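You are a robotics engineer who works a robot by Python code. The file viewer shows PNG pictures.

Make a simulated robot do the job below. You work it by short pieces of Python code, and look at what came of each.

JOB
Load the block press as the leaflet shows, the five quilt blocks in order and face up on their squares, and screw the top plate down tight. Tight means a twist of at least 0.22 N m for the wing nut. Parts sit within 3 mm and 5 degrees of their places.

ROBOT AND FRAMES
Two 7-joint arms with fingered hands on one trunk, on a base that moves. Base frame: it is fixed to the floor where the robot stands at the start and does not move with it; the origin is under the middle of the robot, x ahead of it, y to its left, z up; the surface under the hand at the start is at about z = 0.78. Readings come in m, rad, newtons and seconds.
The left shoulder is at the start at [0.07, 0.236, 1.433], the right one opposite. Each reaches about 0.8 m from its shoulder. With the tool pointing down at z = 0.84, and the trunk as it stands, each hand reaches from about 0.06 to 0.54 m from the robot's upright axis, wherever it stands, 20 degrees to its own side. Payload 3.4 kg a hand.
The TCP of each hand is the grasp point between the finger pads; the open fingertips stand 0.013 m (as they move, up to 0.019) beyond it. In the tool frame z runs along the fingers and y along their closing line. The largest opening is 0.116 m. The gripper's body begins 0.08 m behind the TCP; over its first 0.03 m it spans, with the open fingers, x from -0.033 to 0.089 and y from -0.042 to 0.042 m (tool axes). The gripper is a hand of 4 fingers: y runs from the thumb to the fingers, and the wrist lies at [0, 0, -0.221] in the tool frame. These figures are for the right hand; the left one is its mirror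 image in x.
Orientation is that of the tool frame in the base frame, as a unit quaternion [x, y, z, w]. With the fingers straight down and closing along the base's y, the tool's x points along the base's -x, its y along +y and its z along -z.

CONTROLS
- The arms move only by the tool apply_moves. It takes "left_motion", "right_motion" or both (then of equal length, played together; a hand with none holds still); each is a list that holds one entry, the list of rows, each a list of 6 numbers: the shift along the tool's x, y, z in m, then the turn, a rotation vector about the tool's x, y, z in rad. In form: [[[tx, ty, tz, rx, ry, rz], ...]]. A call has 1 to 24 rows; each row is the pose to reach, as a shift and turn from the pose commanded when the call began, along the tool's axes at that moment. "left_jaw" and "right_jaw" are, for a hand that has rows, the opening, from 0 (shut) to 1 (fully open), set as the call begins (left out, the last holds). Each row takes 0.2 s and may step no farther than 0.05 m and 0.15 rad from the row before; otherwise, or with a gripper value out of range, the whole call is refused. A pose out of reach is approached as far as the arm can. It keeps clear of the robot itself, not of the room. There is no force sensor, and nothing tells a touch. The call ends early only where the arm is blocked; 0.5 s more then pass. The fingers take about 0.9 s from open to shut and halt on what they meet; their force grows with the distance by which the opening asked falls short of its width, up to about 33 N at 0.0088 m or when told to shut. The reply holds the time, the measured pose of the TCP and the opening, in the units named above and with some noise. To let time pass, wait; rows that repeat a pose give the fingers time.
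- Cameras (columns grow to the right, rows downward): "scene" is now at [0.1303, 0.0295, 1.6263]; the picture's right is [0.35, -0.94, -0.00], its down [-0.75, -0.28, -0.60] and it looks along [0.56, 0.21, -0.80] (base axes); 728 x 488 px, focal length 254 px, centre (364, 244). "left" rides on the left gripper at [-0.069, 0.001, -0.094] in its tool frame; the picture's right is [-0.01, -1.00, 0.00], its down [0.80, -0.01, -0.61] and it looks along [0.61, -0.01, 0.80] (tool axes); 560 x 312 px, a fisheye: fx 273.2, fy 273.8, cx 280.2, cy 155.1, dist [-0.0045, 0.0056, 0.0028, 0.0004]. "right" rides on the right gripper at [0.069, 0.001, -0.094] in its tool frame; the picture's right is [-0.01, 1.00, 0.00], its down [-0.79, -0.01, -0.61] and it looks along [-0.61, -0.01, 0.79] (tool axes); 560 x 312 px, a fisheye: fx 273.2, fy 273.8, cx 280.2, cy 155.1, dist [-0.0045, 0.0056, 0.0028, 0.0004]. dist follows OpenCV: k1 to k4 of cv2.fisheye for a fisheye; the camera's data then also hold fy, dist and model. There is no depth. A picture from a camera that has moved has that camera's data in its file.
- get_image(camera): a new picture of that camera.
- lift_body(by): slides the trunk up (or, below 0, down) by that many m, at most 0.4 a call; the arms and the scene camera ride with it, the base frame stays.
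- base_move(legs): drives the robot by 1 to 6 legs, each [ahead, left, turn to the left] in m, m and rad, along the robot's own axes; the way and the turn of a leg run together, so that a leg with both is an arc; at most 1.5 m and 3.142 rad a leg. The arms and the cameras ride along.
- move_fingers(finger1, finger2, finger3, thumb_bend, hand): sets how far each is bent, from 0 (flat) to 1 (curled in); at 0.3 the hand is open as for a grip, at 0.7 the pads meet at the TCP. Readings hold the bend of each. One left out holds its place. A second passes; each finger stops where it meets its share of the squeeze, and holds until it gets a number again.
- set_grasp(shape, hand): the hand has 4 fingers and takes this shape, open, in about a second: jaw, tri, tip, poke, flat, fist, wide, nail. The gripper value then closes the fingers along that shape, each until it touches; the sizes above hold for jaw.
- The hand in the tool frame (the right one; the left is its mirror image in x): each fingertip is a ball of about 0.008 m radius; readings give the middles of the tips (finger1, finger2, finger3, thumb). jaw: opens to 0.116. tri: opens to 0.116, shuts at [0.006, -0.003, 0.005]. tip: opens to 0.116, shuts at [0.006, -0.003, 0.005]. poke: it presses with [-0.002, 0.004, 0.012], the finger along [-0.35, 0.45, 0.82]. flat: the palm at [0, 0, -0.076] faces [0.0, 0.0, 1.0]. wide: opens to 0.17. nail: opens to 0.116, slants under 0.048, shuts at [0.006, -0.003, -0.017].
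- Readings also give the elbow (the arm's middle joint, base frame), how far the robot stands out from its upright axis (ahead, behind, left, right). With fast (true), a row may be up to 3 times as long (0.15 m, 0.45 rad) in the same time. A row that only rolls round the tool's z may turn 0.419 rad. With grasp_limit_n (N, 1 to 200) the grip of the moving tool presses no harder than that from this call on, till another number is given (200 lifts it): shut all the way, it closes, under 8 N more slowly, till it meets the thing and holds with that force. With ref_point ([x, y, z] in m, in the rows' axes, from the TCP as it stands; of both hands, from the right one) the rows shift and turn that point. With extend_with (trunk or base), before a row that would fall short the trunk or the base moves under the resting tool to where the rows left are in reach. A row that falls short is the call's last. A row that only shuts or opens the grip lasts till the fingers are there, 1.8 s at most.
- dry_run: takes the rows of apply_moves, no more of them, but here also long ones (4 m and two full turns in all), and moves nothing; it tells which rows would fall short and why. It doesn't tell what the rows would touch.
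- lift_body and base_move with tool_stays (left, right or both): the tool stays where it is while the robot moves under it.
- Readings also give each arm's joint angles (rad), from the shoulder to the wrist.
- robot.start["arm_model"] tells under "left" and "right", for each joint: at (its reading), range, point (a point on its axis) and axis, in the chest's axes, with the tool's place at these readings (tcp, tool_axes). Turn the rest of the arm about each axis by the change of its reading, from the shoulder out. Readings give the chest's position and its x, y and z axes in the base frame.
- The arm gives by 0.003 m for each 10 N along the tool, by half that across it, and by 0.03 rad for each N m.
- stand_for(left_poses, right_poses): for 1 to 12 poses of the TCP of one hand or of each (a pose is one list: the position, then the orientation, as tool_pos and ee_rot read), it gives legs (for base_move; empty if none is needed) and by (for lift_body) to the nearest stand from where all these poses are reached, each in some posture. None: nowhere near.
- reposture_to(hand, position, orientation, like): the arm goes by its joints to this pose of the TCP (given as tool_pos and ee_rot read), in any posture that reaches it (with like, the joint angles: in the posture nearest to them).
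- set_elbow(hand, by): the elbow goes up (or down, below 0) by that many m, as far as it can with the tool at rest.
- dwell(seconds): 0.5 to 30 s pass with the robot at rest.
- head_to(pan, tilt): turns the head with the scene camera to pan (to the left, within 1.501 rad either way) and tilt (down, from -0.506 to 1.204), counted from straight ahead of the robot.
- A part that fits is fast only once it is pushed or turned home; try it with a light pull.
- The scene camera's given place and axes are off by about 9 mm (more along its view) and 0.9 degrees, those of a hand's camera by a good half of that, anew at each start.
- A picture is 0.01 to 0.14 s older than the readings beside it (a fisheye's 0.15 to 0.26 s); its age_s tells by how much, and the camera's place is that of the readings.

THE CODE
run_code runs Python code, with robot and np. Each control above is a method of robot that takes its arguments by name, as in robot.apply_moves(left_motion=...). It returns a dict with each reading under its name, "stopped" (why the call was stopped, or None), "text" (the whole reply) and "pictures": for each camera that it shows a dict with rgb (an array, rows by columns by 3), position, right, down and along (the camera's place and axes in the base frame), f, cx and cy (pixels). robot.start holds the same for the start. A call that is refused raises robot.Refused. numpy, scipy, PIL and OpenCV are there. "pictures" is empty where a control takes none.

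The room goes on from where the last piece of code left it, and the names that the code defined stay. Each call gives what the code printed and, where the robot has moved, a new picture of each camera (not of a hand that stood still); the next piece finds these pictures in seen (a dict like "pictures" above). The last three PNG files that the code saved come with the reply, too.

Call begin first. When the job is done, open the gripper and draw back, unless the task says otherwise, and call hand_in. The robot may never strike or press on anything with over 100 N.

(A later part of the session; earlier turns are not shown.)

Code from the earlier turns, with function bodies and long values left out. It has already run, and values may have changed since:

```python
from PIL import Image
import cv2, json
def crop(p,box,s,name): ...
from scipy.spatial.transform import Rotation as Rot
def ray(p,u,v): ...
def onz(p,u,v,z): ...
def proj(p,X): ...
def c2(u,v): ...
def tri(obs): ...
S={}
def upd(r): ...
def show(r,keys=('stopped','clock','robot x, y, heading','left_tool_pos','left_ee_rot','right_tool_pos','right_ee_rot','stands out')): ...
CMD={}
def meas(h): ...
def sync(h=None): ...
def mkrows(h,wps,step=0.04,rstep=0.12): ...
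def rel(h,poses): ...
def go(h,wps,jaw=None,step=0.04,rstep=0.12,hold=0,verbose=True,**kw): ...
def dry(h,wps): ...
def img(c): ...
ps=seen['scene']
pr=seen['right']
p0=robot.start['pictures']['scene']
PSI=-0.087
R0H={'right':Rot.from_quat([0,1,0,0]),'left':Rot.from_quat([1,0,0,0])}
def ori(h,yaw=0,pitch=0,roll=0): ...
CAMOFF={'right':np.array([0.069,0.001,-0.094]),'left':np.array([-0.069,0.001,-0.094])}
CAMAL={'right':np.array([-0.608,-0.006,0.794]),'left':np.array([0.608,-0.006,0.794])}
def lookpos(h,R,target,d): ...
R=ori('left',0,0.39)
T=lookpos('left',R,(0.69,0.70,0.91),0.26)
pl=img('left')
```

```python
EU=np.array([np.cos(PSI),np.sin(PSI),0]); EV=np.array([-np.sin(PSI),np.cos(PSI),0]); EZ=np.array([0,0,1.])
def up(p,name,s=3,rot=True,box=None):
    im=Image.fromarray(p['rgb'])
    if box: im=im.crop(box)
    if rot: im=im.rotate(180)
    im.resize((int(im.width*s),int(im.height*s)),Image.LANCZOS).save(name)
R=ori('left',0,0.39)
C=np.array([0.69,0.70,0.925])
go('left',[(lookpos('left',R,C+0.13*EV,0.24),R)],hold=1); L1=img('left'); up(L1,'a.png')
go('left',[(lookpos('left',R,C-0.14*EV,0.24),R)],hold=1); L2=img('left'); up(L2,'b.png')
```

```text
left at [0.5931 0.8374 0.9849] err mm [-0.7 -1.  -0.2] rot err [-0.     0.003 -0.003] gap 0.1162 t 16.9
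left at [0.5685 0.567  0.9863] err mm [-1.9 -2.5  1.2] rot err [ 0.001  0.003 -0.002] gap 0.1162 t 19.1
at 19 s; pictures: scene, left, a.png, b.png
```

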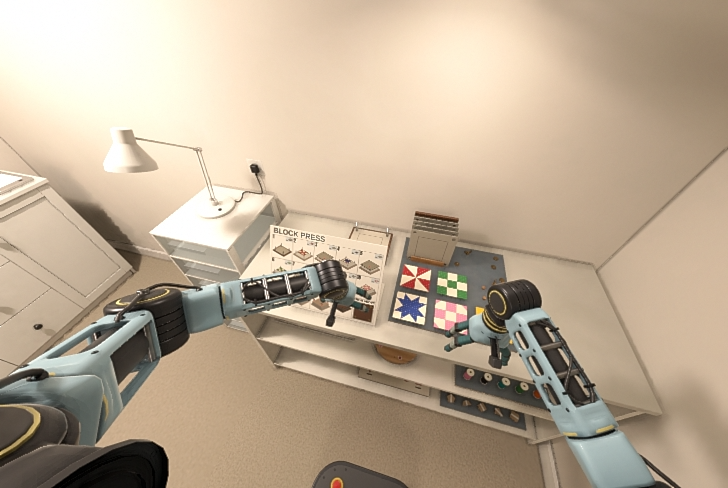

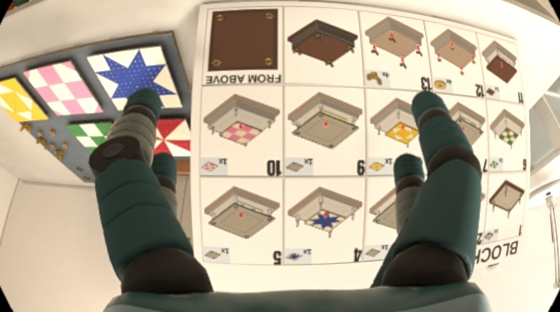

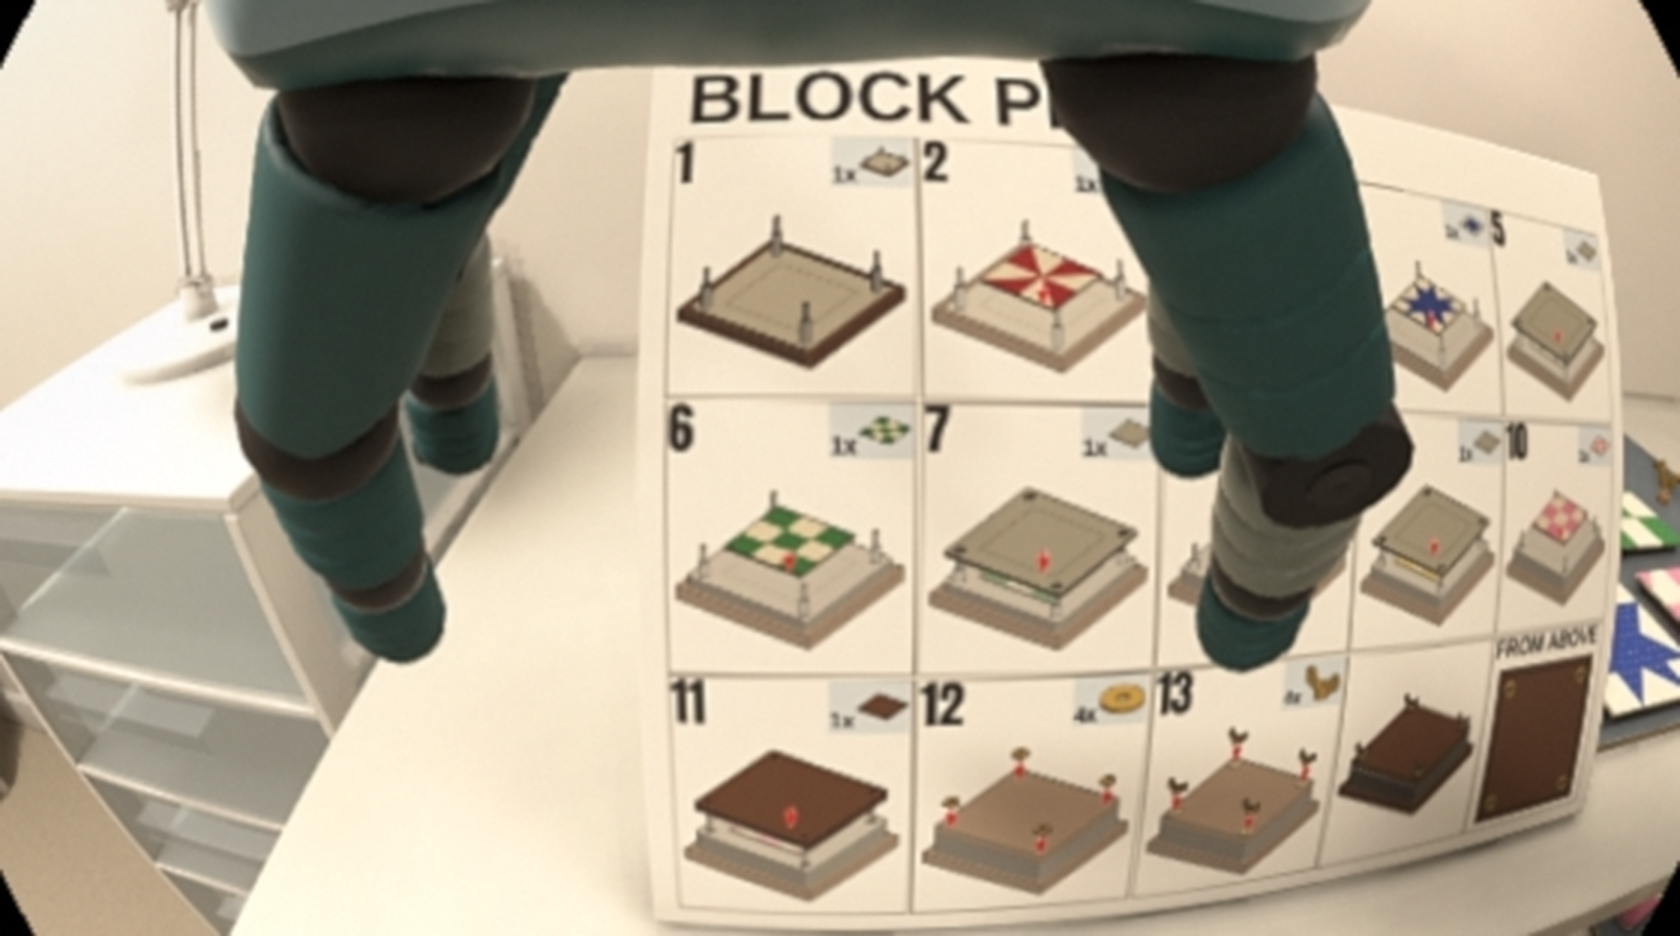

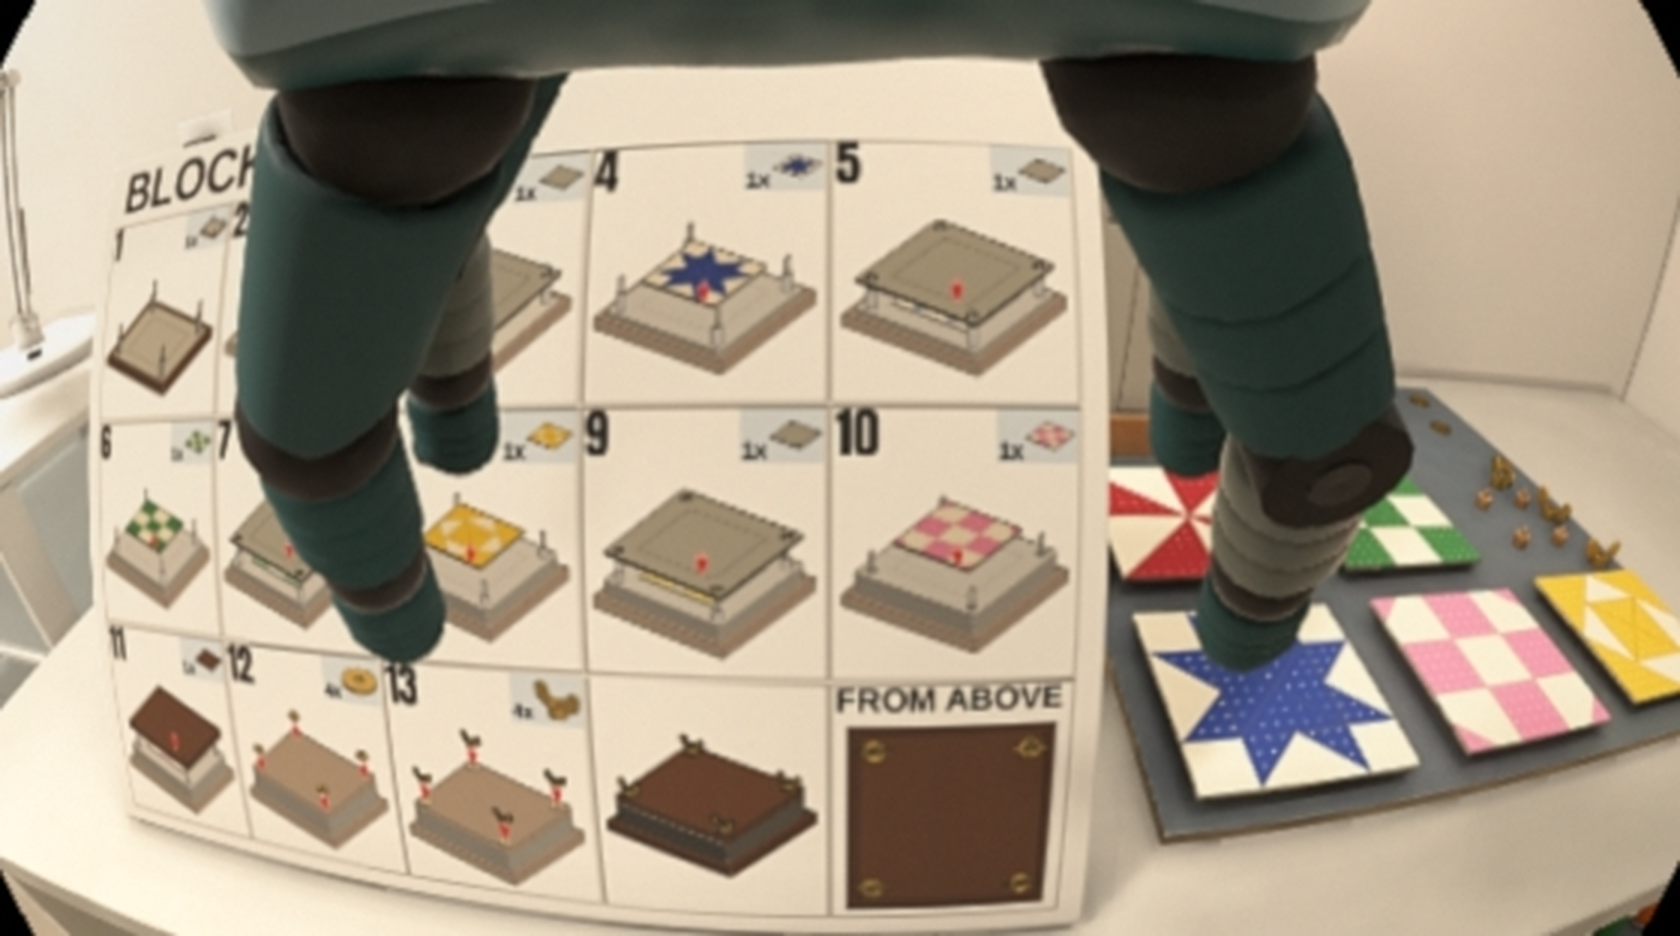

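```python
def W(u,v,z): return u*EU+v*EV+z*EZ
def T_(X): X=np.array(X); return np.stack([X@EU,X@EV,X@EZ],-1)
go('left',[(W(0.40,0.66,1.08),ori('left',0,0.2)),(W(0.25,0.74,1.15),ori('left',0,0))])
pl0=robot.start['pictures']['left']
print(tri([(p0,343,425),(pl0,316,63)]), tri([(p0,395,450),(pl0,377,67)]))
for uv in [(343,34),(305,37),(293,45),(287,62),(288,100),(291,128),(303,138),(385,42),(395,55),(398,75),(393,110)]:
    print(uv,onz(pl0,*uv,0.2),onz(pl0,*uv,0.1))
up(pl0,'a.png',5,False,(250,10,450,210))
print(tri([(L1,(1680-1597)/3,(936-175)/3),(L2,(1680-1100)/3,(936-85)/3)]))
```

```text
STOP: None | head pan, tilt: [0.251, 0.798]
left at [0.3498 0.6902 1.1334] err mm [ 36.4 -25.3 -16.6] rot err [-0.006 -0.052  0.005] gap 0.1162 t 21.3
(array([0.131 , 0.1238, 0.2234]), [array([ 1.5, -0.4]), array([-1.6,  0.9])]) (array([ 0.13  , -0.1199,  0.2246]), [array([ 1.6, -0.8]), array([-1.6,  1. ])])
(343, 34) [0.2501 0.0195 0.2   ] [ 0.2297 -0.0038  0.1   ]
(305, 37) [0.2301 0.1622 0.2   ] [0.2078 0.1529 0.1   ]
(293, 45) [0.1973 0.2059 0.2   ] [0.1717 0.2009 0.1   ]
(287, 62) [0.1283 0.2271 0.2   ] [0.0959 0.2242 0.1   ]
(288, 100) [-0.0362  0.2195  0.2   ] [-0.0847  0.2159  0.1   ]
(291, 128) [-0.1718  0.203   0.2   ] [-0.2337  0.1978  0.1   ]
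(303, 138) [-0.2238  0.1474  0.2   ] [-0.2908  0.1367  0.1   ]
(385, 42) [ 0.2346 -0.1528  0.2   ] [ 0.2127 -0.1931  0.1   ]
(395, 55) [ 0.1857 -0.2049  0.2   ] [ 0.159  -0.2503  0.1   ]
(398, 75) [ 0.1007 -0.2354  0.2   ] [ 0.0656 -0.2838  0.1   ]
(393, 110) [-0.0655 -0.2483  0.2   ] [-0.1169 -0.2979  0.1   ]
(array([0.7531, 0.4628, 1.0368]), [array([ 0.2, -1.7]), array([-0.1,  2.3])])
at 21 s; pictures: scene, left, a.png
```

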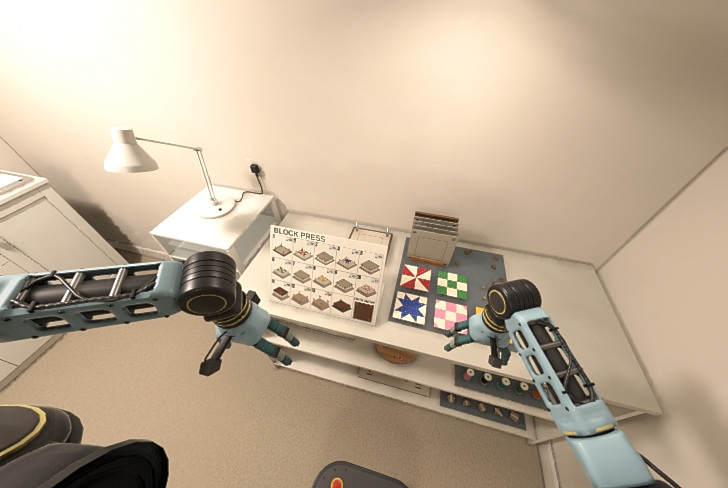

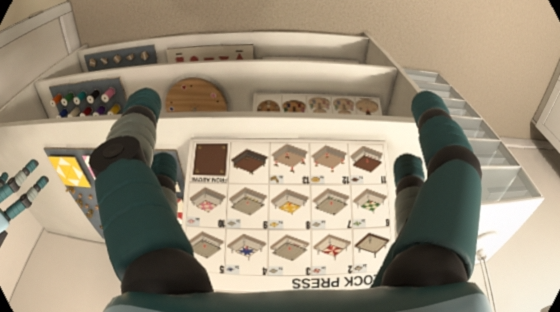

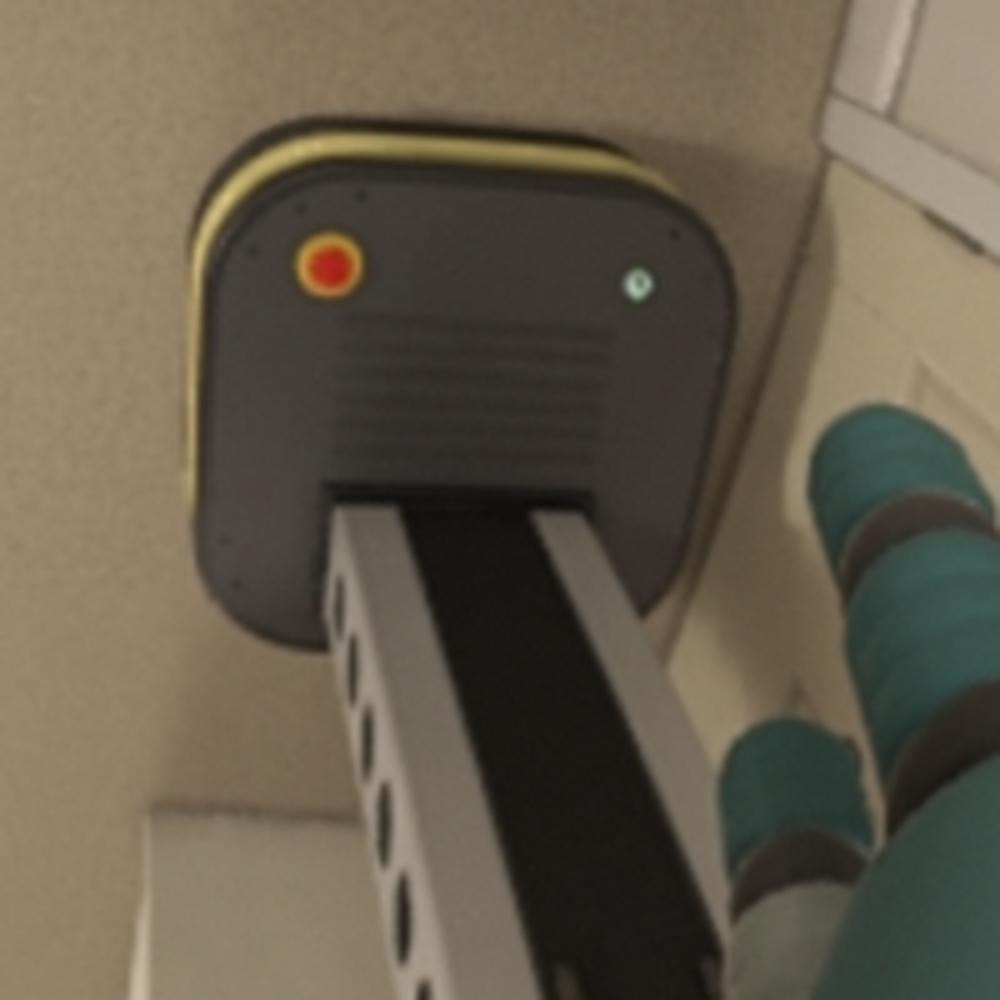

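```python
AM=robot.start['arm_model']
def fk(h,q):
    m=AM[h]; pts=[np.array(x,float) for x in m['point']]; ax=[np.array(x,float)/np.linalg.norm(x) for x in m['axis']]
    R=np.eye(3); t=np.zeros(3); out=[]; axs=[]
    for i in range(7):
        p=R@pts[i]+t; a=R@ax[i]; out.append(p); axs.append(a)
        Ri=Rot.from_rotvec(a*(q[i]-m['at'][i])).as_matrix()
        R=Ri@R; t=Ri@(t-p)+p
    return R@np.array(m['tcp'])+t, R@np.array(m['tool_axes']).T, np.array(out), np.array(axs)
def chest(): return np.array(S['chest position']), np.array(S['chest axes']).T
for h in('left','right'):
    P,R,pts,_=fk(h,S[h+'_joint angles']); c,A=chest()
    print(h,c+A@P,S[h+'_tool_pos'], c+A.T@P)
for q4 in (0.035,0.2,0.4,0.6,0.8,1.0):
    q=list(AM['right']['at']); q[3]=q4
    P,R,pts,_=fk('right',q); print(q4,np.linalg.norm(pts[5]-pts[1]))
KNOWN=set(k for k in robot.start.keys())
def extra(r): return [l for l in r['text'].split('\n') if l.split(':')[0] not in KNOWN]
def go(h,wps,jaw=None,step=0.04,rstep=0.12,hold=0,verbose=True,**kw):
    poses=mkrows(h,wps,step,rstep); poses+= [poses[-1]]*hold
    while poses:
        n=0
        while n<min(24,len(poses)) and (CMD[h][1].inv()*poses[n][1]).magnitude()<2.6: n+=1
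        ch,poses=poses[:n],poses[n:]
        a={h+'_motion':[rel(h,ch)]}
        if jaw is not None: a[h+'_jaw']=float(jaw)
        r=upd(robot.apply_moves(**a,**kw)); jaw=None
        CMD[h]=ch[-1]
        ex=extra(r)
        if ex or r['stopped']:
            print('NOTE:',r['stopped'],ex)
            if r['stopped'] or any('short' in l or 'reach' in l for l in ex):
                sync(h); r['fail']=True; break
    if verbose:
        P,R=meas(h); print(h,'at uvz',T_(P),'err mm',np.round(T_(P-CMD[h][0])*1e3,1),'rot err',np.round(T_((R*CMD[h][1].inv()).as_rotvec()),3),'gap',S[h+'_finger_gap'],'t',S['clock'])
    return r
sync()
def pose(P,R): return [float(x) for x in np.r_[P,R.as_quat()]]
posts=[(1.008,0.725),(1.008,0.575),(0.858,0.725),(0.858,0.575)]
for h in('right','left'):
    r=robot.stand_for(**{h+'_poses':[pose(W(u,v,z),ori(h)) for u,v in posts for z in(0.84,0.89)]}); print(r['text'])
```

```text
left [0.3473 0.6904 1.133 ] [0.3498, 0.6902, 1.1334] [0.2968 0.747  1.1346]
right [0.47   0.2144 1.008 ] [0.4727, 0.215, 1.0061] [0.5077 0.303  1.0097]
0.035 0.5780012176930956
0.2 0.5799275449020984
0.4 0.5769885115970647
0.6 0.5683000554100992
0.8 0.5539497227238369
1.0 0.5340822140600889
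legs: None
by: None
legs: None
by: None
at 21 s; pictures: scene
```

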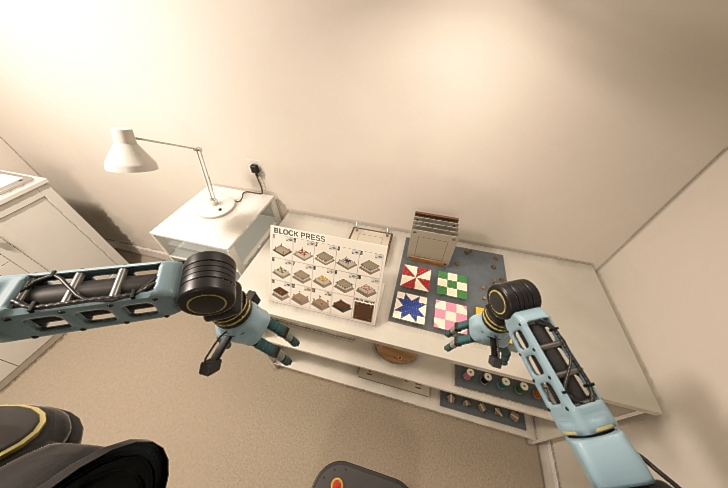

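```python
p2=seen['scene']
def tt(obs):
    X,e=tri(obs); return T_(X),e
print('lamp head top',tt([(p0,98,45),(p2,123,130)]))
print('lamp elbow',tt([(p0,179,77),(p2,198,149)]))
print('lamp base sw',tt([(p0,200,137.5),(p2,220,208.5)]))
print('side table FL',tt([(p0,141,150),(p2,150,233)]))
print('side table FR',tt([(p0,198,171),(p2,223,255)]))
print('side table BR',tt([(p0,252,132),(p2,272,195)]))
print('leaflet TL',tt([(p0,220.3,149.5),(p2,270.5,225.5)]))
print('leaflet TR',T_([0.75,0.466,1.036]))
print('sideboard FL',T_(onz(p2,222,302,.78)),'BL',T_(onz(p2,289,212,.78)),'BR',T_(onz(p2,594,266,.78)),'FR',T_(onz(p2,662,415,.78)))
print('plug',tt([(p0,233,102),(p2,255,169)]))
print('foot FL',T_(onz(p2,275,369,0)),'foot FR',T_(onz(p2,530,444,0)))
crop(p2,(60,100,400,400),4,'a.png')
```

```text
lamp head top (array([0.7279, 1.3908, 1.3199]), [array([0.2, 1.2]), array([-0.1, -1.2])])
lamp elbow (array([0.973 , 1.4127, 1.1385]), [array([-0. , -0.2]), array([0. , 0.3])])
lamp base sw (array([0.8855, 1.3566, 0.8938]), [array([ 0.1, -0.4]), array([-0.1,  0.4])])
side table FL (array([0.6886, 1.5782, 0.87  ]), [array([-0.1,  0.3]), array([ 0.1, -0.3])])
side table FR (array([0.7   , 1.2317, 0.8281]), [array([-1.6,  3.1]), array([ 1.6, -3.8])])
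side table BR (array([1.1059, 1.219 , 0.8445]), [array([ 0. , -0.2]), array([-0. ,  0.3])])
leaflet TL (array([0.7032, 0.9545, 1.0361]), [array([-0.1,  0.5]), array([ 0.1, -0.6])])
leaflet TR [0.7067 0.5294 1.036 ]
sideboard FL [0.4989 1.1247 0.78  ] BL [1.0678 1.1168 0.78  ] BR [ 1.0442 -0.3317  0.78  ] FR [ 0.4791 -0.3171  0.78  ]
plug (array([1.079 , 1.2467, 1.0117]), [array([-0. ,  0.4]), array([ 0. , -0.3])])
foot FL [0.5092 1.1214 0.    ] foot FR [ 0.4937 -0.311   0.    ]
at 21 s; pictures: a.png
```

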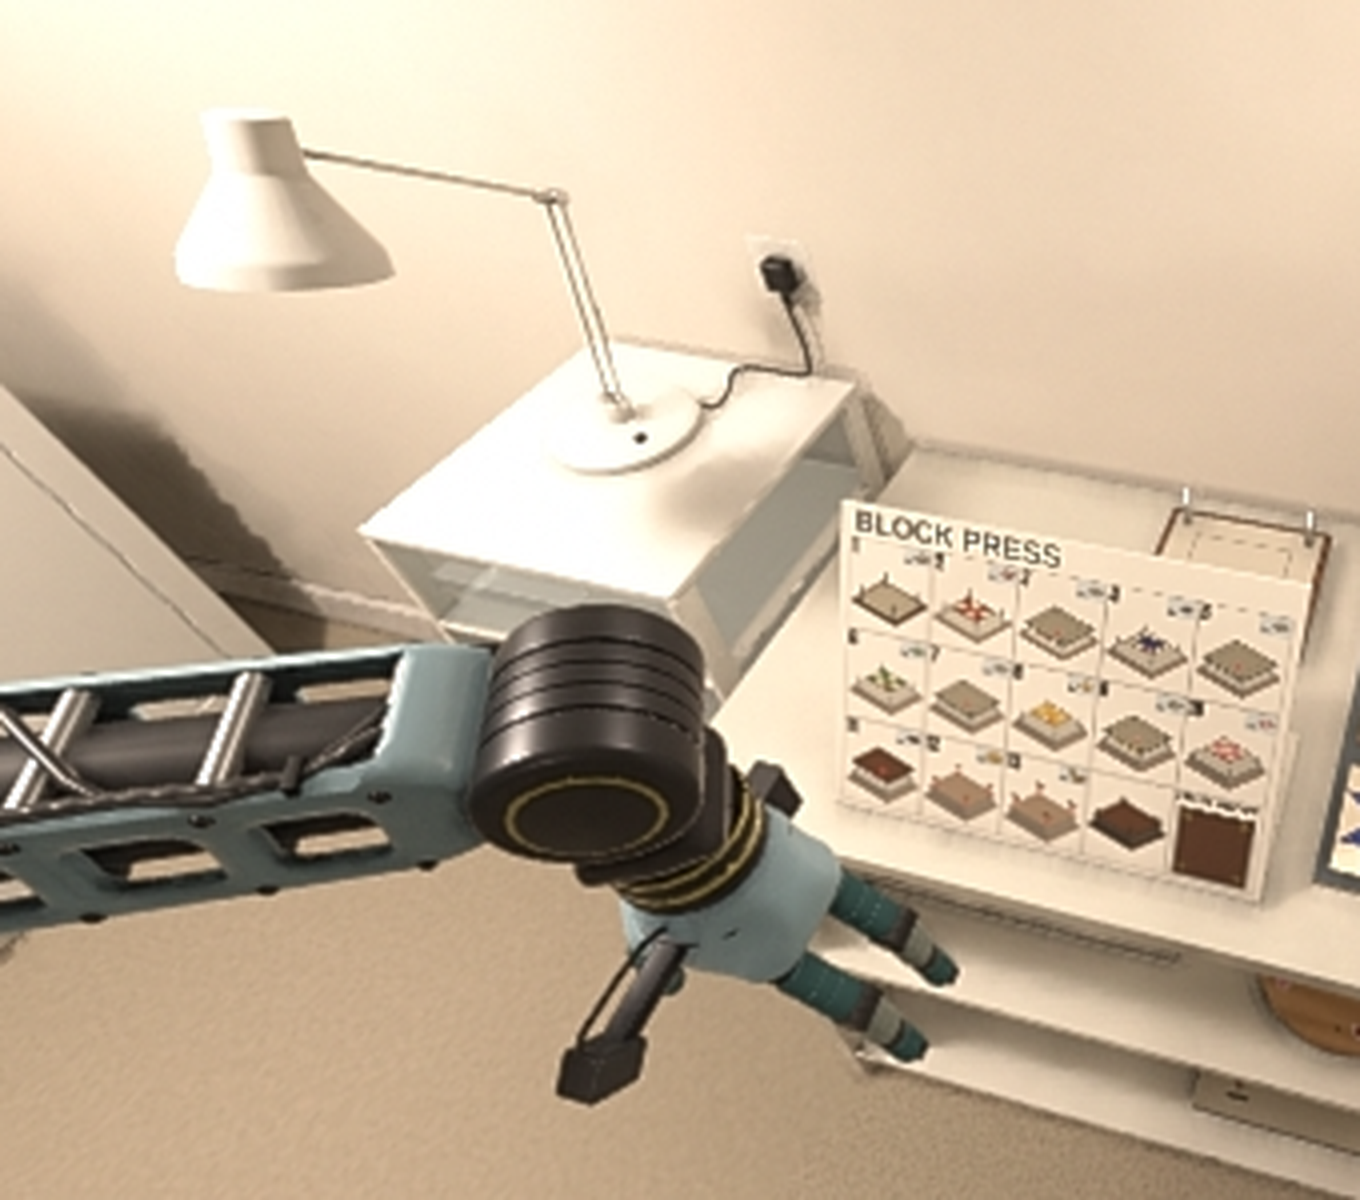

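```python
def basepose():
    x,y,h=S['robot x, y, heading']; t=T_([x,y,0]); return np.array([t[0],t[1],h-PSI])
def bmove(legs,**kw):
    r=upd(robot.base_move(legs=[[float(a) for a in l] for l in legs],**kw)); 
    ex=extra(r)
    if ex or r['stopped']: print('NOTE',r['stopped'],ex)
    sync(); print('base u,v,h',basepose(),'t',S['clock']); return r
go('right',[(W(0.38,0.24,1.08),None)])
bmove([[0.12,0.1,0],[0,0,-np.pi/2]])
r=upd(robot.head_to(pan=0.9,tilt=0.9))
print(T_(S['left_tool_pos']),T_(S['left_elbow']),S['stands out'])
```

```text
NOTE: None ["right joints allow a turn about the tool's z of: [3.84, -2.443]"]
right at uvz [0.3787 0.2392 1.0809] err mm [-1.3 -0.8  0.9] rot err [ 0.    -0.002  0.002] gap 0.116 t 23.2
base u,v,h [ 0.1076  0.544  -1.575 ] t 28.3
[0.3773 0.2423 1.1325] [0.6167 0.4365 1.4161] [0.445, 0.263, 0.574, 0.445]
at 30 s; pictures: scene, right, left
```

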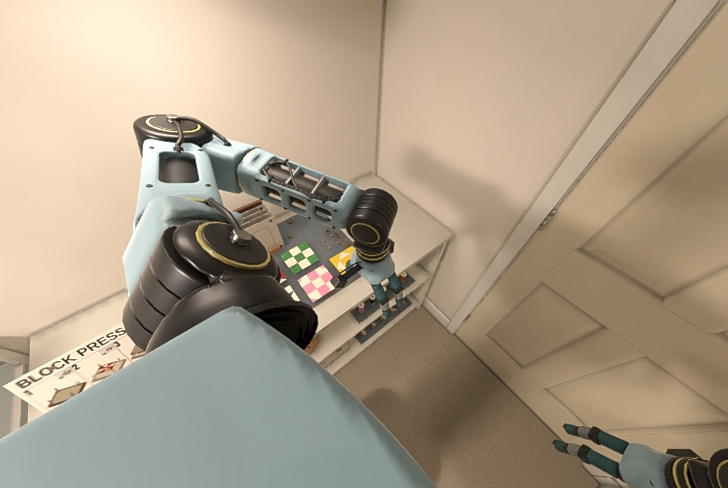

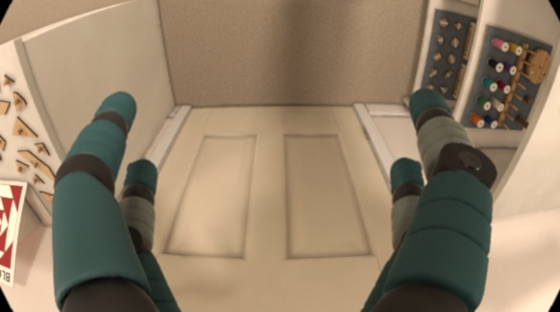

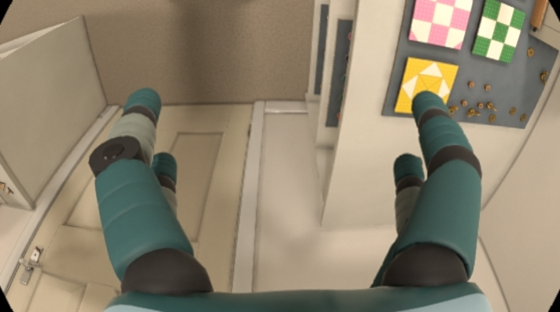

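```python
def extra(r): return [l for l in r['text'].split('\n') if l.split(':')[0] not in KNOWN and 'joints allow' not in l]
def lift(by,**kw):
    r=upd(robot.lift_body(by=float(by),**kw)); ex=extra(r)
    if ex or r['stopped']: print('NOTE',r['stopped'],ex)
    sync(); print('chest',T_(S['chest position'])); return r
bmove([[0.1,0.10,0]])
lift(-0.08)
OBS=[]
def snap(c='left'):
    r=robot.get_image(camera=c); p=r['pictures'][c]
    if c+'_tool_pos' in r: upd(r)
    p['P']=np.array(S[c+'_tool_pos']) if c!='scene' else None
    p['Q']=np.array(S[c+'_ee_rot']) if c!='scene' else None
    p['cmd']=CMD.get(c); p['q']=S.get(c+'_joint angles'); p['base']=S['robot x, y, heading']
    OBS.append(p); return p
go('left',[(W(0.62,0.2,1.05),ori('left',-0.8))])
go('left',[(W(0.70,0.2,0.95),ori('left',0))],hold=1)
r=robot.get_image(camera='left'); print(r.keys(), r['text'])
A=snap(); up(A,'a.png'); print(T_(S['left_elbow']),S['left_joint angles'])
```

```text
base u,v,h [ 0.2055  0.4469 -1.583 ] t 32.0
chest [0.205  0.4431 1.3525]
left at uvz [0.6184 0.2013 1.0486] err mm [-1.6  1.3 -1.4] rot err [-0.001 -0.004  0.003] gap 0.1162 t 35.5
left at uvz [0.6991 0.2004 0.9484] err mm [-0.9  0.4 -1.6] rot err [-0.002 -0.002 -0.005] gap 0.1162 t 37.4
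dict_keys(['stopped', 'text', 'taken', 'pictures']) taken
[0.7112 0.4054 1.3981] [0.648, 1.885, -1.494, 2.009, 1.449, -0.723, 0.197]
at 37 s; pictures: scene, right, left, a.png
```

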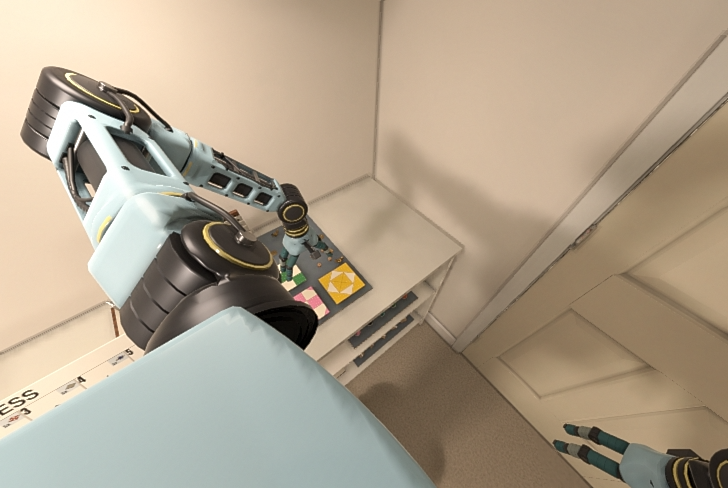

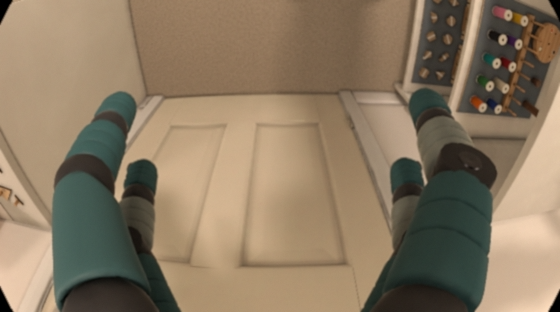

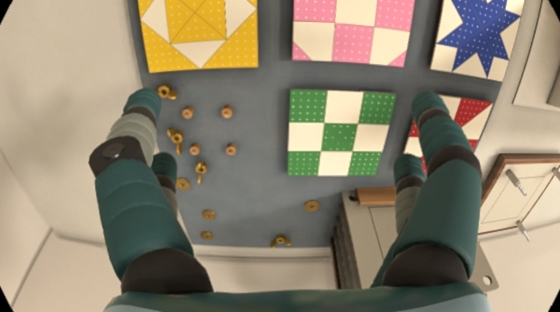

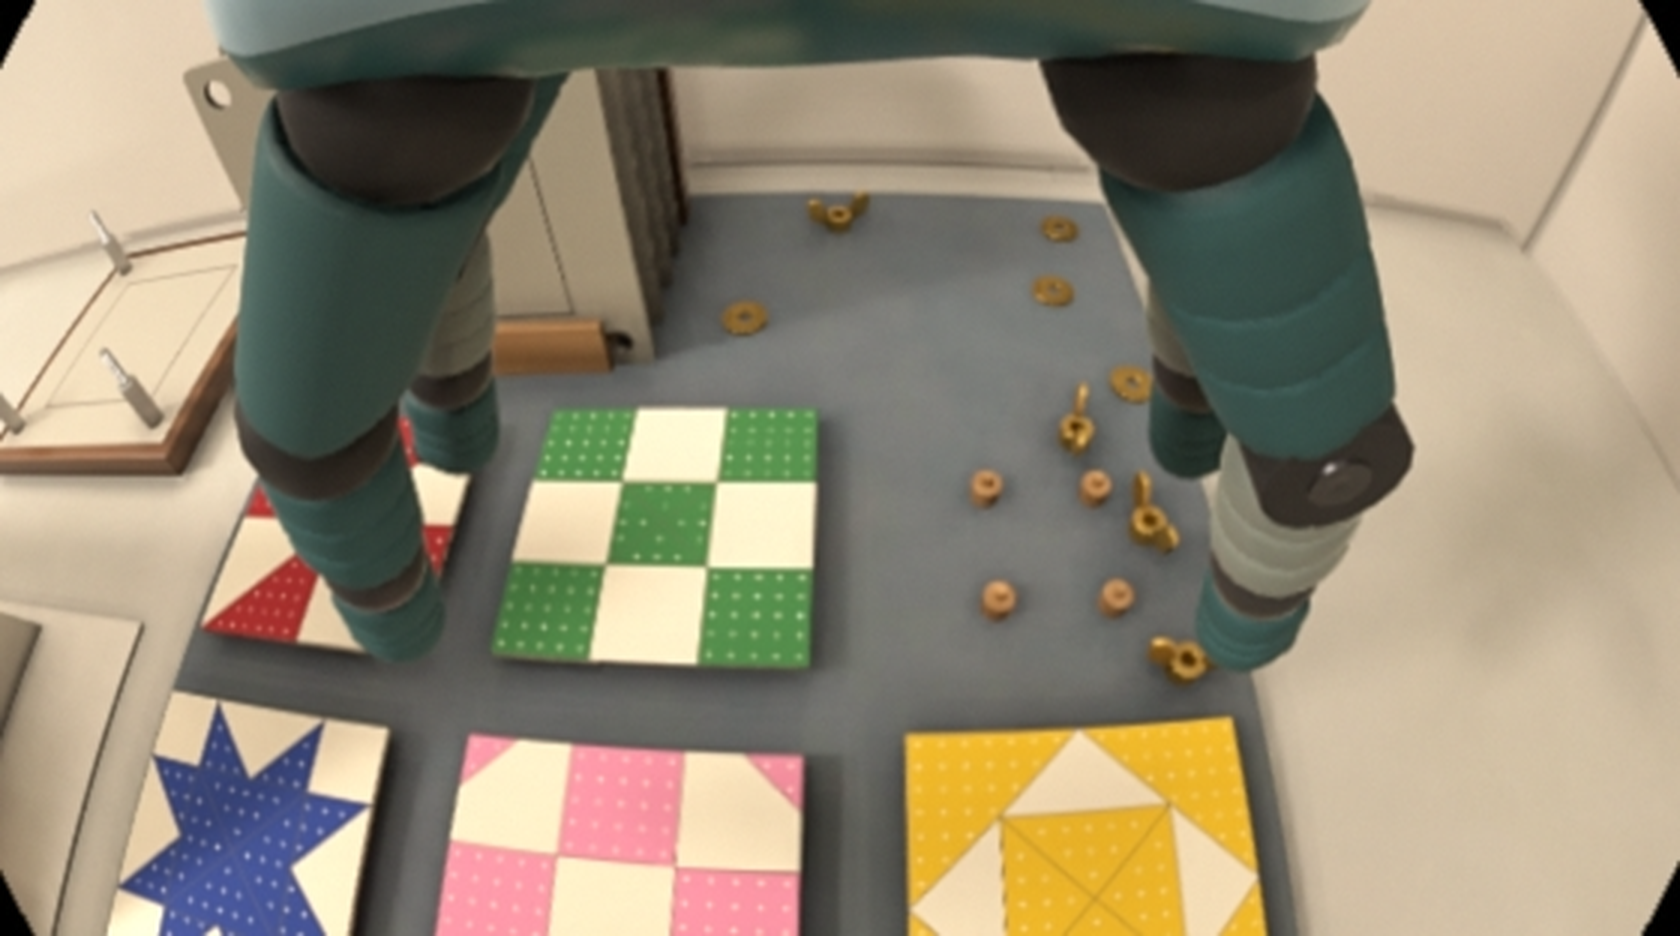

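```python
gc=onz(A,(1680-660)/3,(936-522)/3,0.795); print(T_(gc))
CAL=[A]
views=[(0.0,-0.15,0.17),(0.0,0.35,0.22),(0.6,0,0.22),(1.1,0.0,0.26),(-0.6,0.1,0.2),(-1.3,0,0.3),(-0.7,-0.3,0.26)]
for yaw,pit,d in views:
    R=ori('left',yaw,pit); P=lookpos('left',R,gc,d)
    print(T_(P),T_(P+R.apply([0,0,-0.221])),T_(P+R.apply(CAMOFF['left'])))
```

```text
[0.7964 0.2682 0.795 ]
[0.7686 0.2682 0.8407] [0.8016 0.2682 1.0592] [0.7144 0.2672 0.9439]
[0.7079 0.2679 0.8486] [0.6322 0.2679 1.0562] [0.6109 0.2669 0.9132]
[0.7432 0.2314 0.8757] [0.7432 0.2314 1.0967] [0.6868 0.1916 0.9697]
[0.7565 0.1886 0.9074] [0.7565 0.1886 1.1284] [0.7261 0.1266 1.0014]
[0.7478 0.3013 0.8542] [0.7296 0.3137 1.0741] [0.6828 0.3445 0.9409]
[0.7653 0.3773 0.9392] [0.7653 0.3773 1.1602] [0.7459 0.4435 1.0332]
[0.7564 0.3012 0.9287] [0.8064 0.2591 1.1399] [0.7266 0.325  1.0389]
at 37 s; pictures: none, as the robot has not moved
```

```python
views=[(0.0,-0.15,0.19),(0.0,0.35,0.24),(0.6,0,0.22),(1.1,0.0,0.26),(-0.6,0.1,0.22),(-1.2,0,0.28),(-0.7,-0.3,0.26)]
for yaw,pit,d in views:
    R=ori('left',yaw,pit); P=lookpos('left',R,gc,d)
    r=go('left',[(P,R)],hold=2)
    CAL.append(snap())
def sheet(ps,name,cols=3,s=1,rot=True):
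    ims=[Image.fromarray(p['rgb'] if isinstance(p,dict) else p) for p in ps]
    if rot: ims=[i.rotate(180) for i in ims]
    ims=[i.resize((int(i.width*s),int(i.height*s)),Image.LANCZOS) for i in ims]
    w=max(i.width for i in ims); h=max(i.height for i in ims); rows=(len(ims)+cols-1)//cols
    M=Image.new('RGB',(w*cols,h*rows))
    for k,i in enumerate(ims): M.paste(i,((k%cols)*w,(k//cols)*h))
    M.save(name)
sheet(CAL,'a.png',3,1)
```

```text
left at uvz [0.7594 0.2684 0.857 ] err mm [ 0.4  0.3 -1.2] rot err [-0.     0.     0.001] gap 0.1162 t 38.8
left at uvz [0.6908 0.2679 0.8577] err mm [-0.2  0.2 -1.6] rot err [-0.003 -0.002 -0.001] gap 0.1162 t 40.5
left at uvz [0.7429 0.2317 0.8744] err mm [-0.3  0.3 -1.3] rot err [ 0.001 -0.004 -0.001] gap 0.1162 t 42.4
left at uvz [0.7578 0.1896 0.9074] err mm [ 1.3  1.  -0. ] rot err [0.004 0.001 0.002] gap 0.1162 t 43.8
left at uvz [0.7357 0.3098 0.8679] err mm [-0.8  0.9 -0.9] rot err [ 0.003 -0.003  0.001] gap 0.1162 t 47.5
left at uvz [0.7591 0.362  0.9223] err mm [-0.  -0.3 -1. ] rot err [ 0.001 -0.003 -0.003] gap 0.1162 t 49.4
left at uvz [0.7564 0.3019 0.9277] err mm [ 0.   0.7 -1. ] rot err [-0.002  0.002  0.003] gap 0.1162 t 51.0
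at 51 s; pictures: scene, left, a.png
```

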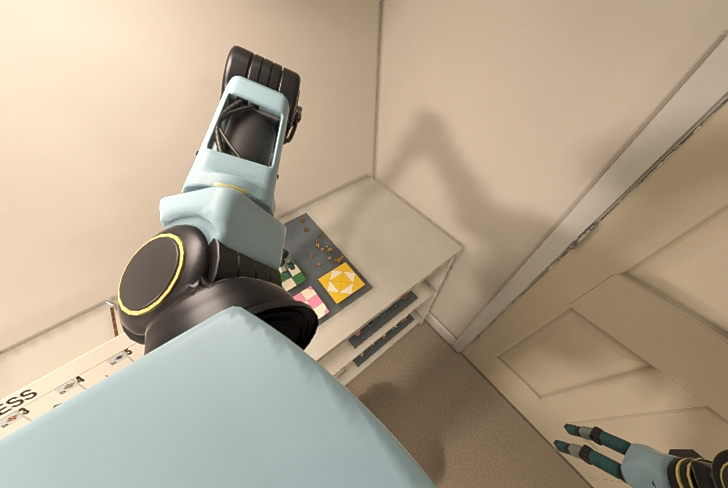

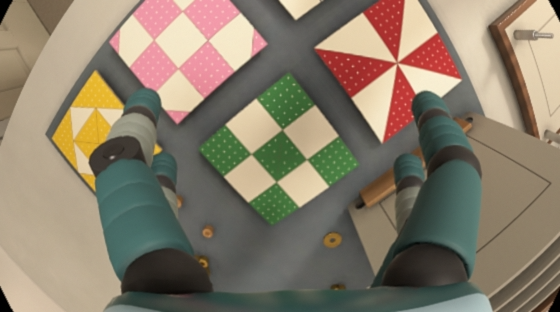

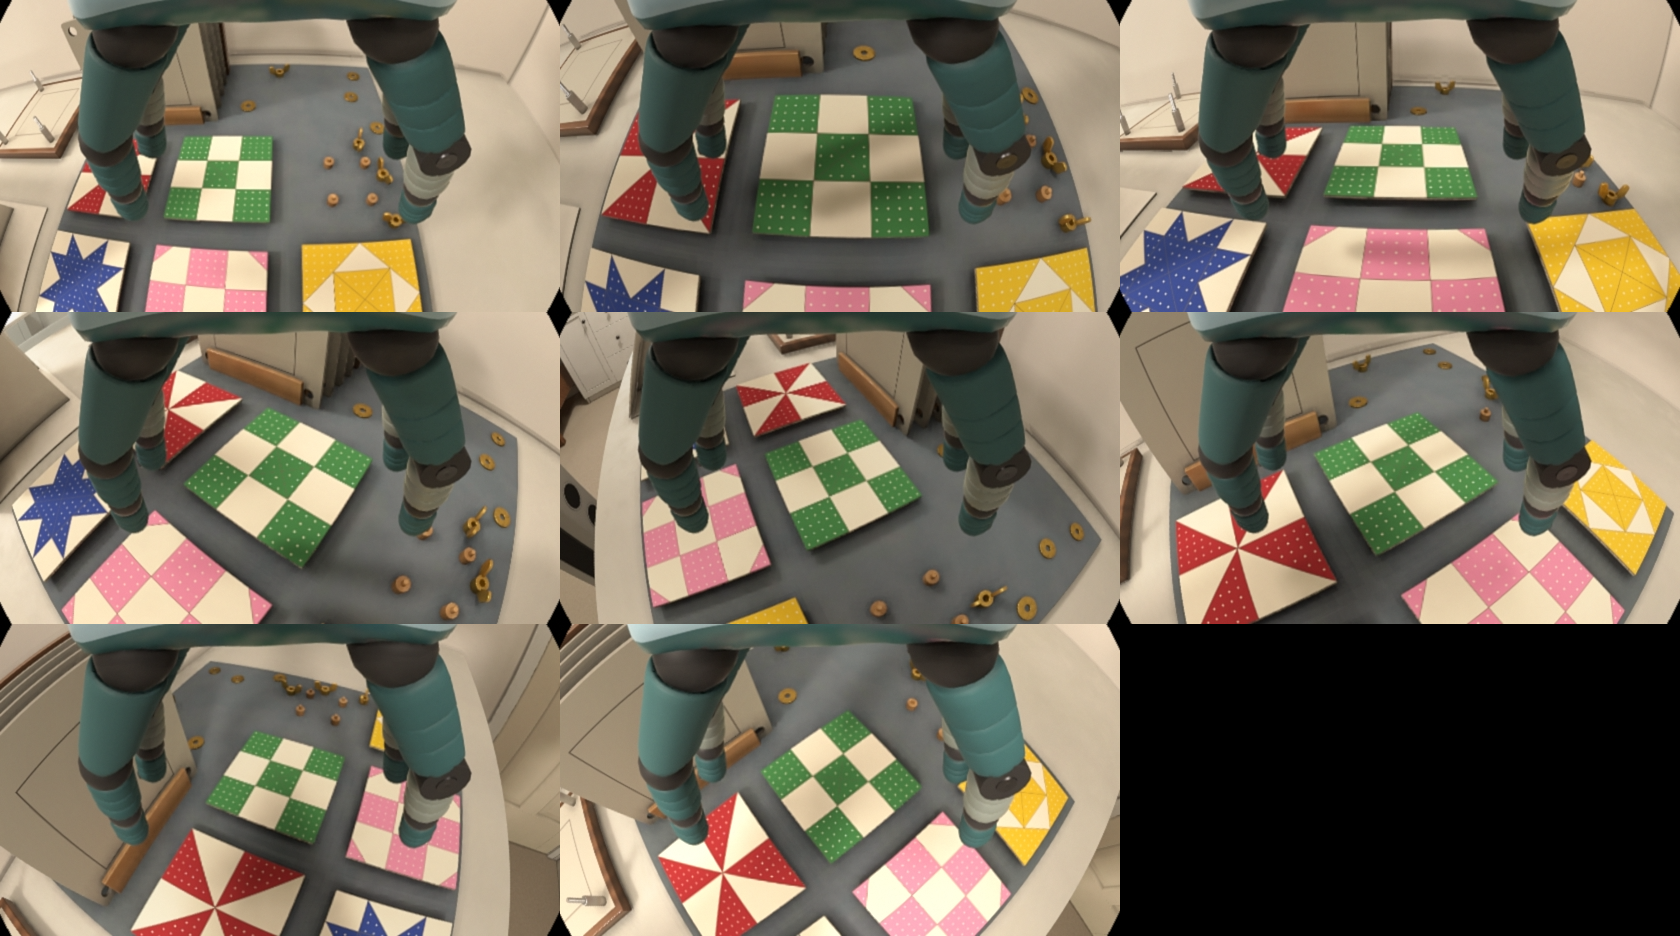

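```python
from scipy.optimize import least_squares
MOUNT=np.zeros(6)
def cor(p,m=None):
    if p.get('model')!='fisheye' or p.get('corrected'): return p
    m=MOUNT if m is None else m
    Rm=np.stack([p['right'],p['down'],p['along']],1); U,_,Vt=np.linalg.svd(Rm); Rm=U@Vt
    q=dict(p); q['position']=np.array(p['position'])+Rm@m[:3]
    Rn=Rm@Rot.from_rotvec(m[3:]).as_matrix()
    q['right'],q['down'],q['along']=Rn[:,0],Rn[:,1],Rn[:,2]; q['corrected']=True
    return q
def ortho(p,z,u0,u1,v0,v1,res=0.0005):
    p=cor(p); us=np.arange(u1,u0,-res); vs=np.arange(v1,v0,-res)
    UU,VV=np.meshgrid(us,vs,indexing='ij')
    X=UU[...,None]*EU+VV[...,None]*EV+z*EZ
    px=proj(p,X.reshape(-1,3)).reshape(UU.shape+(2,)).astype(np.float32)
    return cv2.remap(p['rgb'],px[...,0],px[...,1],cv2.INTER_CUBIC)
# finger mask (jaw open) from the median over views
st=np.stack([p['rgb'] for p in CAL]).astype(float)
FM=np.zeros((312,560),np.uint8)
for poly in ([(85,140),(120,85),(165,85),(182,155),(185,230),(218,275),(218,312),(95,312)],[(408,85),(450,85),(488,160),(488,312),(362,312),(390,230),(390,150)],[(0,285),(560,278),(560,312),(0,312)]):
    cv2.fillPoly(FM,[np.array(poly)],255)
def a2(u,v): return ((1680-u)/3-0.5,(936-v)/3-0.5)
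g0=[a2(622,482),a2(716,483),a2(708,567),a2(607,564),a2(557,856),a2(676,867)]
X0=[onz(A,*g,0.795) for g in g0]+[onz(CAL[-1],397,63,0.795)]+[onz(CAL[-1],u,v,0.795) for u,v in[(153,37),(179,11)]]
def detect(X0,m):
    obs=[]
    for i,p in enumerate(CAL):
        g=cv2.cvtColor(p['rgb'],cv2.COLOR_RGB2BGR)[...,0].astype(np.float32)
        g=(p['rgb'].astype(np.float32).min(2))
        px=proj(cor(p,m),np.array(X0))
        for j,(u,v) in enumerate(px):
            if not(8<u<552 and 8<v<304) or FM[int(v),int(u)]: continue
            c=np.array([[[u,v]]],np.float32)
            cv2.cornerSubPix(g,c,(7,7),(-1,-1),(3,50,0.01)); cv2.cornerSubPix(g,c,(4,4),(-1,-1),(3,50,0.01))
            d=np.linalg.norm(c[0,0]-[u,v])
            if d<9 and d>1e-4: obs.append((i,j,c[0,0].astype(float)))
    return obs
def ba(obs,X0,m):
    def f(x):
        m=x[:6]; X=x[6:].reshape(-1,3); cs=[cor(p,m) for p in CAL]
        return np.r_[np.concatenate([proj(cs[i],X[j])[0]-c for i,j,c in obs]),m[:3]/0.006*0.5,m[3:]/0.01*0.5,(X-np.array(X0)).ravel()*1]
    s=least_squares(f,np.r_[m,np.ravel(X0)],loss='soft_l1',f_scale=0.7,x_scale=0.001)
    return s
m=np.zeros(6)
for it in range(3):
    obs=detect(X0,m); s=ba(obs,X0,m); m=s.x[:6]; X0=s.x[6:].reshape(-1,3)
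    res=s.fun[:2*len(obs)]; print(len(obs),m,np.sqrt(np.mean(res**2)))
print(T_(X0)); print(np.sqrt(np.diag(np.linalg.inv(s.jac.T@s.jac)))[:9]*0.5)
for i in range(len(CAL)): print(i,np.round([res[2*k:2*k+2] for k,o in enumerate(obs) if o[0]==i],1).tolist())
```

```text
50 [-0.0049  0.0037 -0.0049 -0.0068  0.0077 -0.    ] 0.6478726301476988
51 [-0.0046  0.0036 -0.006  -0.0076  0.0061 -0.0023] 0.6612939303623202
52 [-0.0045  0.0035 -0.0058 -0.0075  0.0059 -0.002 ] 0.6649449658091595
[[0.8158 0.2825 0.802 ]
 [0.8156 0.2451 0.802 ]
 [0.7783 0.2452 0.8013]
 [0.7784 0.2828 0.8015]
 [0.6726 0.2848 0.8008]
 [0.6721 0.2469 0.8005]
 [0.7946 0.407  0.8019]
 [0.6331 0.2463 0.7982]
 [0.6346 0.2846 0.8004]]
[0.0006 0.0009 0.0013 0.0027 0.0025 0.004  0.0004 0.0003 0.0007]
0 [[-0.2, 0.0], [-0.3, -0.2], [-0.3, -0.4], [0.0, -0.2], [0.6, -0.2], [0.4, -0.6]]
1 [[0.0, -0.8], [-0.2, -0.8], [0.1, -0.6], [0.2, -0.9]]
2 [[-0.3, -0.5], [-0.3, -0.8], [-0.7, -1.1], [-0.5, -1.0], [-1.4, -0.9], [-2.0, -1.4]]
3 [[1.0, 0.5], [1.0, 0.7], [0.7, 0.5], [0.8, 0.3], [0.3, 0.9], [0.3, 0.4], [-0.1, 0.0]]
4 [[-0.3, -0.2], [0.1, -0.1], [-0.2, 0.2], [-0.7, 0.2], [-1.2, 2.0], [-2.1, -0.1], [-1.8, 0.2]]
5 [[0.2, 0.6], [0.6, 0.6], [0.2, 0.6], [0.1, 0.5], [-0.0, 1.1], [0.2, 0.9], [0.2, -0.1], [-0.2, -0.1]]
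6 [[0.4, 0.7], [0.6, 1.0], [0.8, 0.9], [0.6, 0.8], [-0.6, 0.2]]
7 [[0.1, -0.2], [-0.0, -0.0], [0.0, -0.1], [-0.1, -0.1], [0.5, -0.4], [-0.1, -0.2], [0.4, -0.3], [-0.3, -0.4], [-0.1, -0.1]]
at 51 s; pictures: none, as the robot has not moved
```

```python
MOUNT=m.copy()
ps_=[snap() for i in range(6)]
print(np.array([np.r_[p['position'],p['along'],p['right']] for p in ps_]))
rr=[upd(robot.dwell(seconds=0.5)) for i in range(4)]
print(np.array([np.r_[r['left_tool_pos'],r['left_ee_rot']] for r in rr]))
p=ps_[-1]
def toolframe(p):
    # tool pose from the picture's nominal camera pose
    Rm=np.stack([p['right'],p['down'],p['along']],1)
    Rt=Rm@RCT.T; U,_,Vt=np.linalg.svd(Rt); Rt=U@Vt
    return np.array(p['position'])-Rt@PCT,Rt
# nominal mount from all pictures
Rs=[];Ps=[]
for p_ in CAL+ps_:
    Rt=Rot.from_quat(p_['Q']).as_matrix(); Rs.append(Rt.T@np.stack([p_['right'],p_['down'],p_['along']],1)); Ps.append(Rt.T@(p_['position']-p_['P']))
RCT=Rot.from_matrix(np.array(Rs)).mean().as_matrix(); PCT=np.mean(Ps,0); print(RCT,PCT,np.std(Ps,0))
def drawpts(p,X,name,s=3,rad=None,box=None,rot=False):
    im=cv2.resize(p['rgb'],None,fx=s,fy=s,interpolation=cv2.INTER_CUBIC).copy()
    pc=cor(p); X=np.atleast_2d(X); px=proj(pc,X)
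    for x,(u,v) in zip(X,px):
        c=(int((u+.5)*s),int((v+.5)*s)); cv2.circle(im,c,2,(255,0,0),-1)
        if rad: cv2.circle(im,c,int(s*p['f']*rad/np.linalg.norm(x-pc['position'])),(255,255,0),1)
    if box: im=im[int(box[1]*s):int(box[3]*s),int(box[0]*s):int(box[2]*s)]
    if rot: im=im[::-1,::-1]
    Image.fromarray(im).save(name)
P,Rt=toolframe(p)
drawpts(p,P+np.array(S['left_fingertips'])@Rt.T,'a.png',3,0.008)
```

```text
[[ 0.7534  0.2616  1.0369  0.2452 -0.2396 -0.9394  0.701   0.7131  0.001 ]
 [ 0.7534  0.2616  1.0369  0.2452 -0.2396 -0.9394  0.701   0.7131  0.001 ]
 [ 0.7534  0.2616  1.0369  0.2452 -0.2396 -0.9394  0.701   0.7131  0.001 ]
 [ 0.7534  0.2616  1.0369  0.2452 -0.2396 -0.9394  0.701   0.7131  0.001 ]
 [ 0.7534  0.2616  1.0369  0.2452 -0.2396 -0.9394  0.701   0.7131  0.001 ]
 [ 0.7534  0.2616  1.0369  0.2452 -0.2396 -0.9394  0.701   0.7131  0.001 ]]
[[ 0.7799  0.2348  0.9276  0.913  -0.379  -0.139  -0.057 ]
 [ 0.7799  0.2349  0.9276  0.913  -0.379  -0.139  -0.057 ]
 [ 0.7799  0.2349  0.9276  0.913  -0.379  -0.139  -0.057 ]
 [ 0.7799  0.2349  0.9276  0.913  -0.379  -0.139  -0.057 ]]
[[-0.0086  0.7953  0.6061]
 [-1.     -0.0065 -0.0056]
 [-0.0005 -0.6061  0.7954]] [-0.0681 -0.0001 -0.0933] [0.0007 0.0004 0.0002]
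at 53 s; pictures: scene, a.png
```

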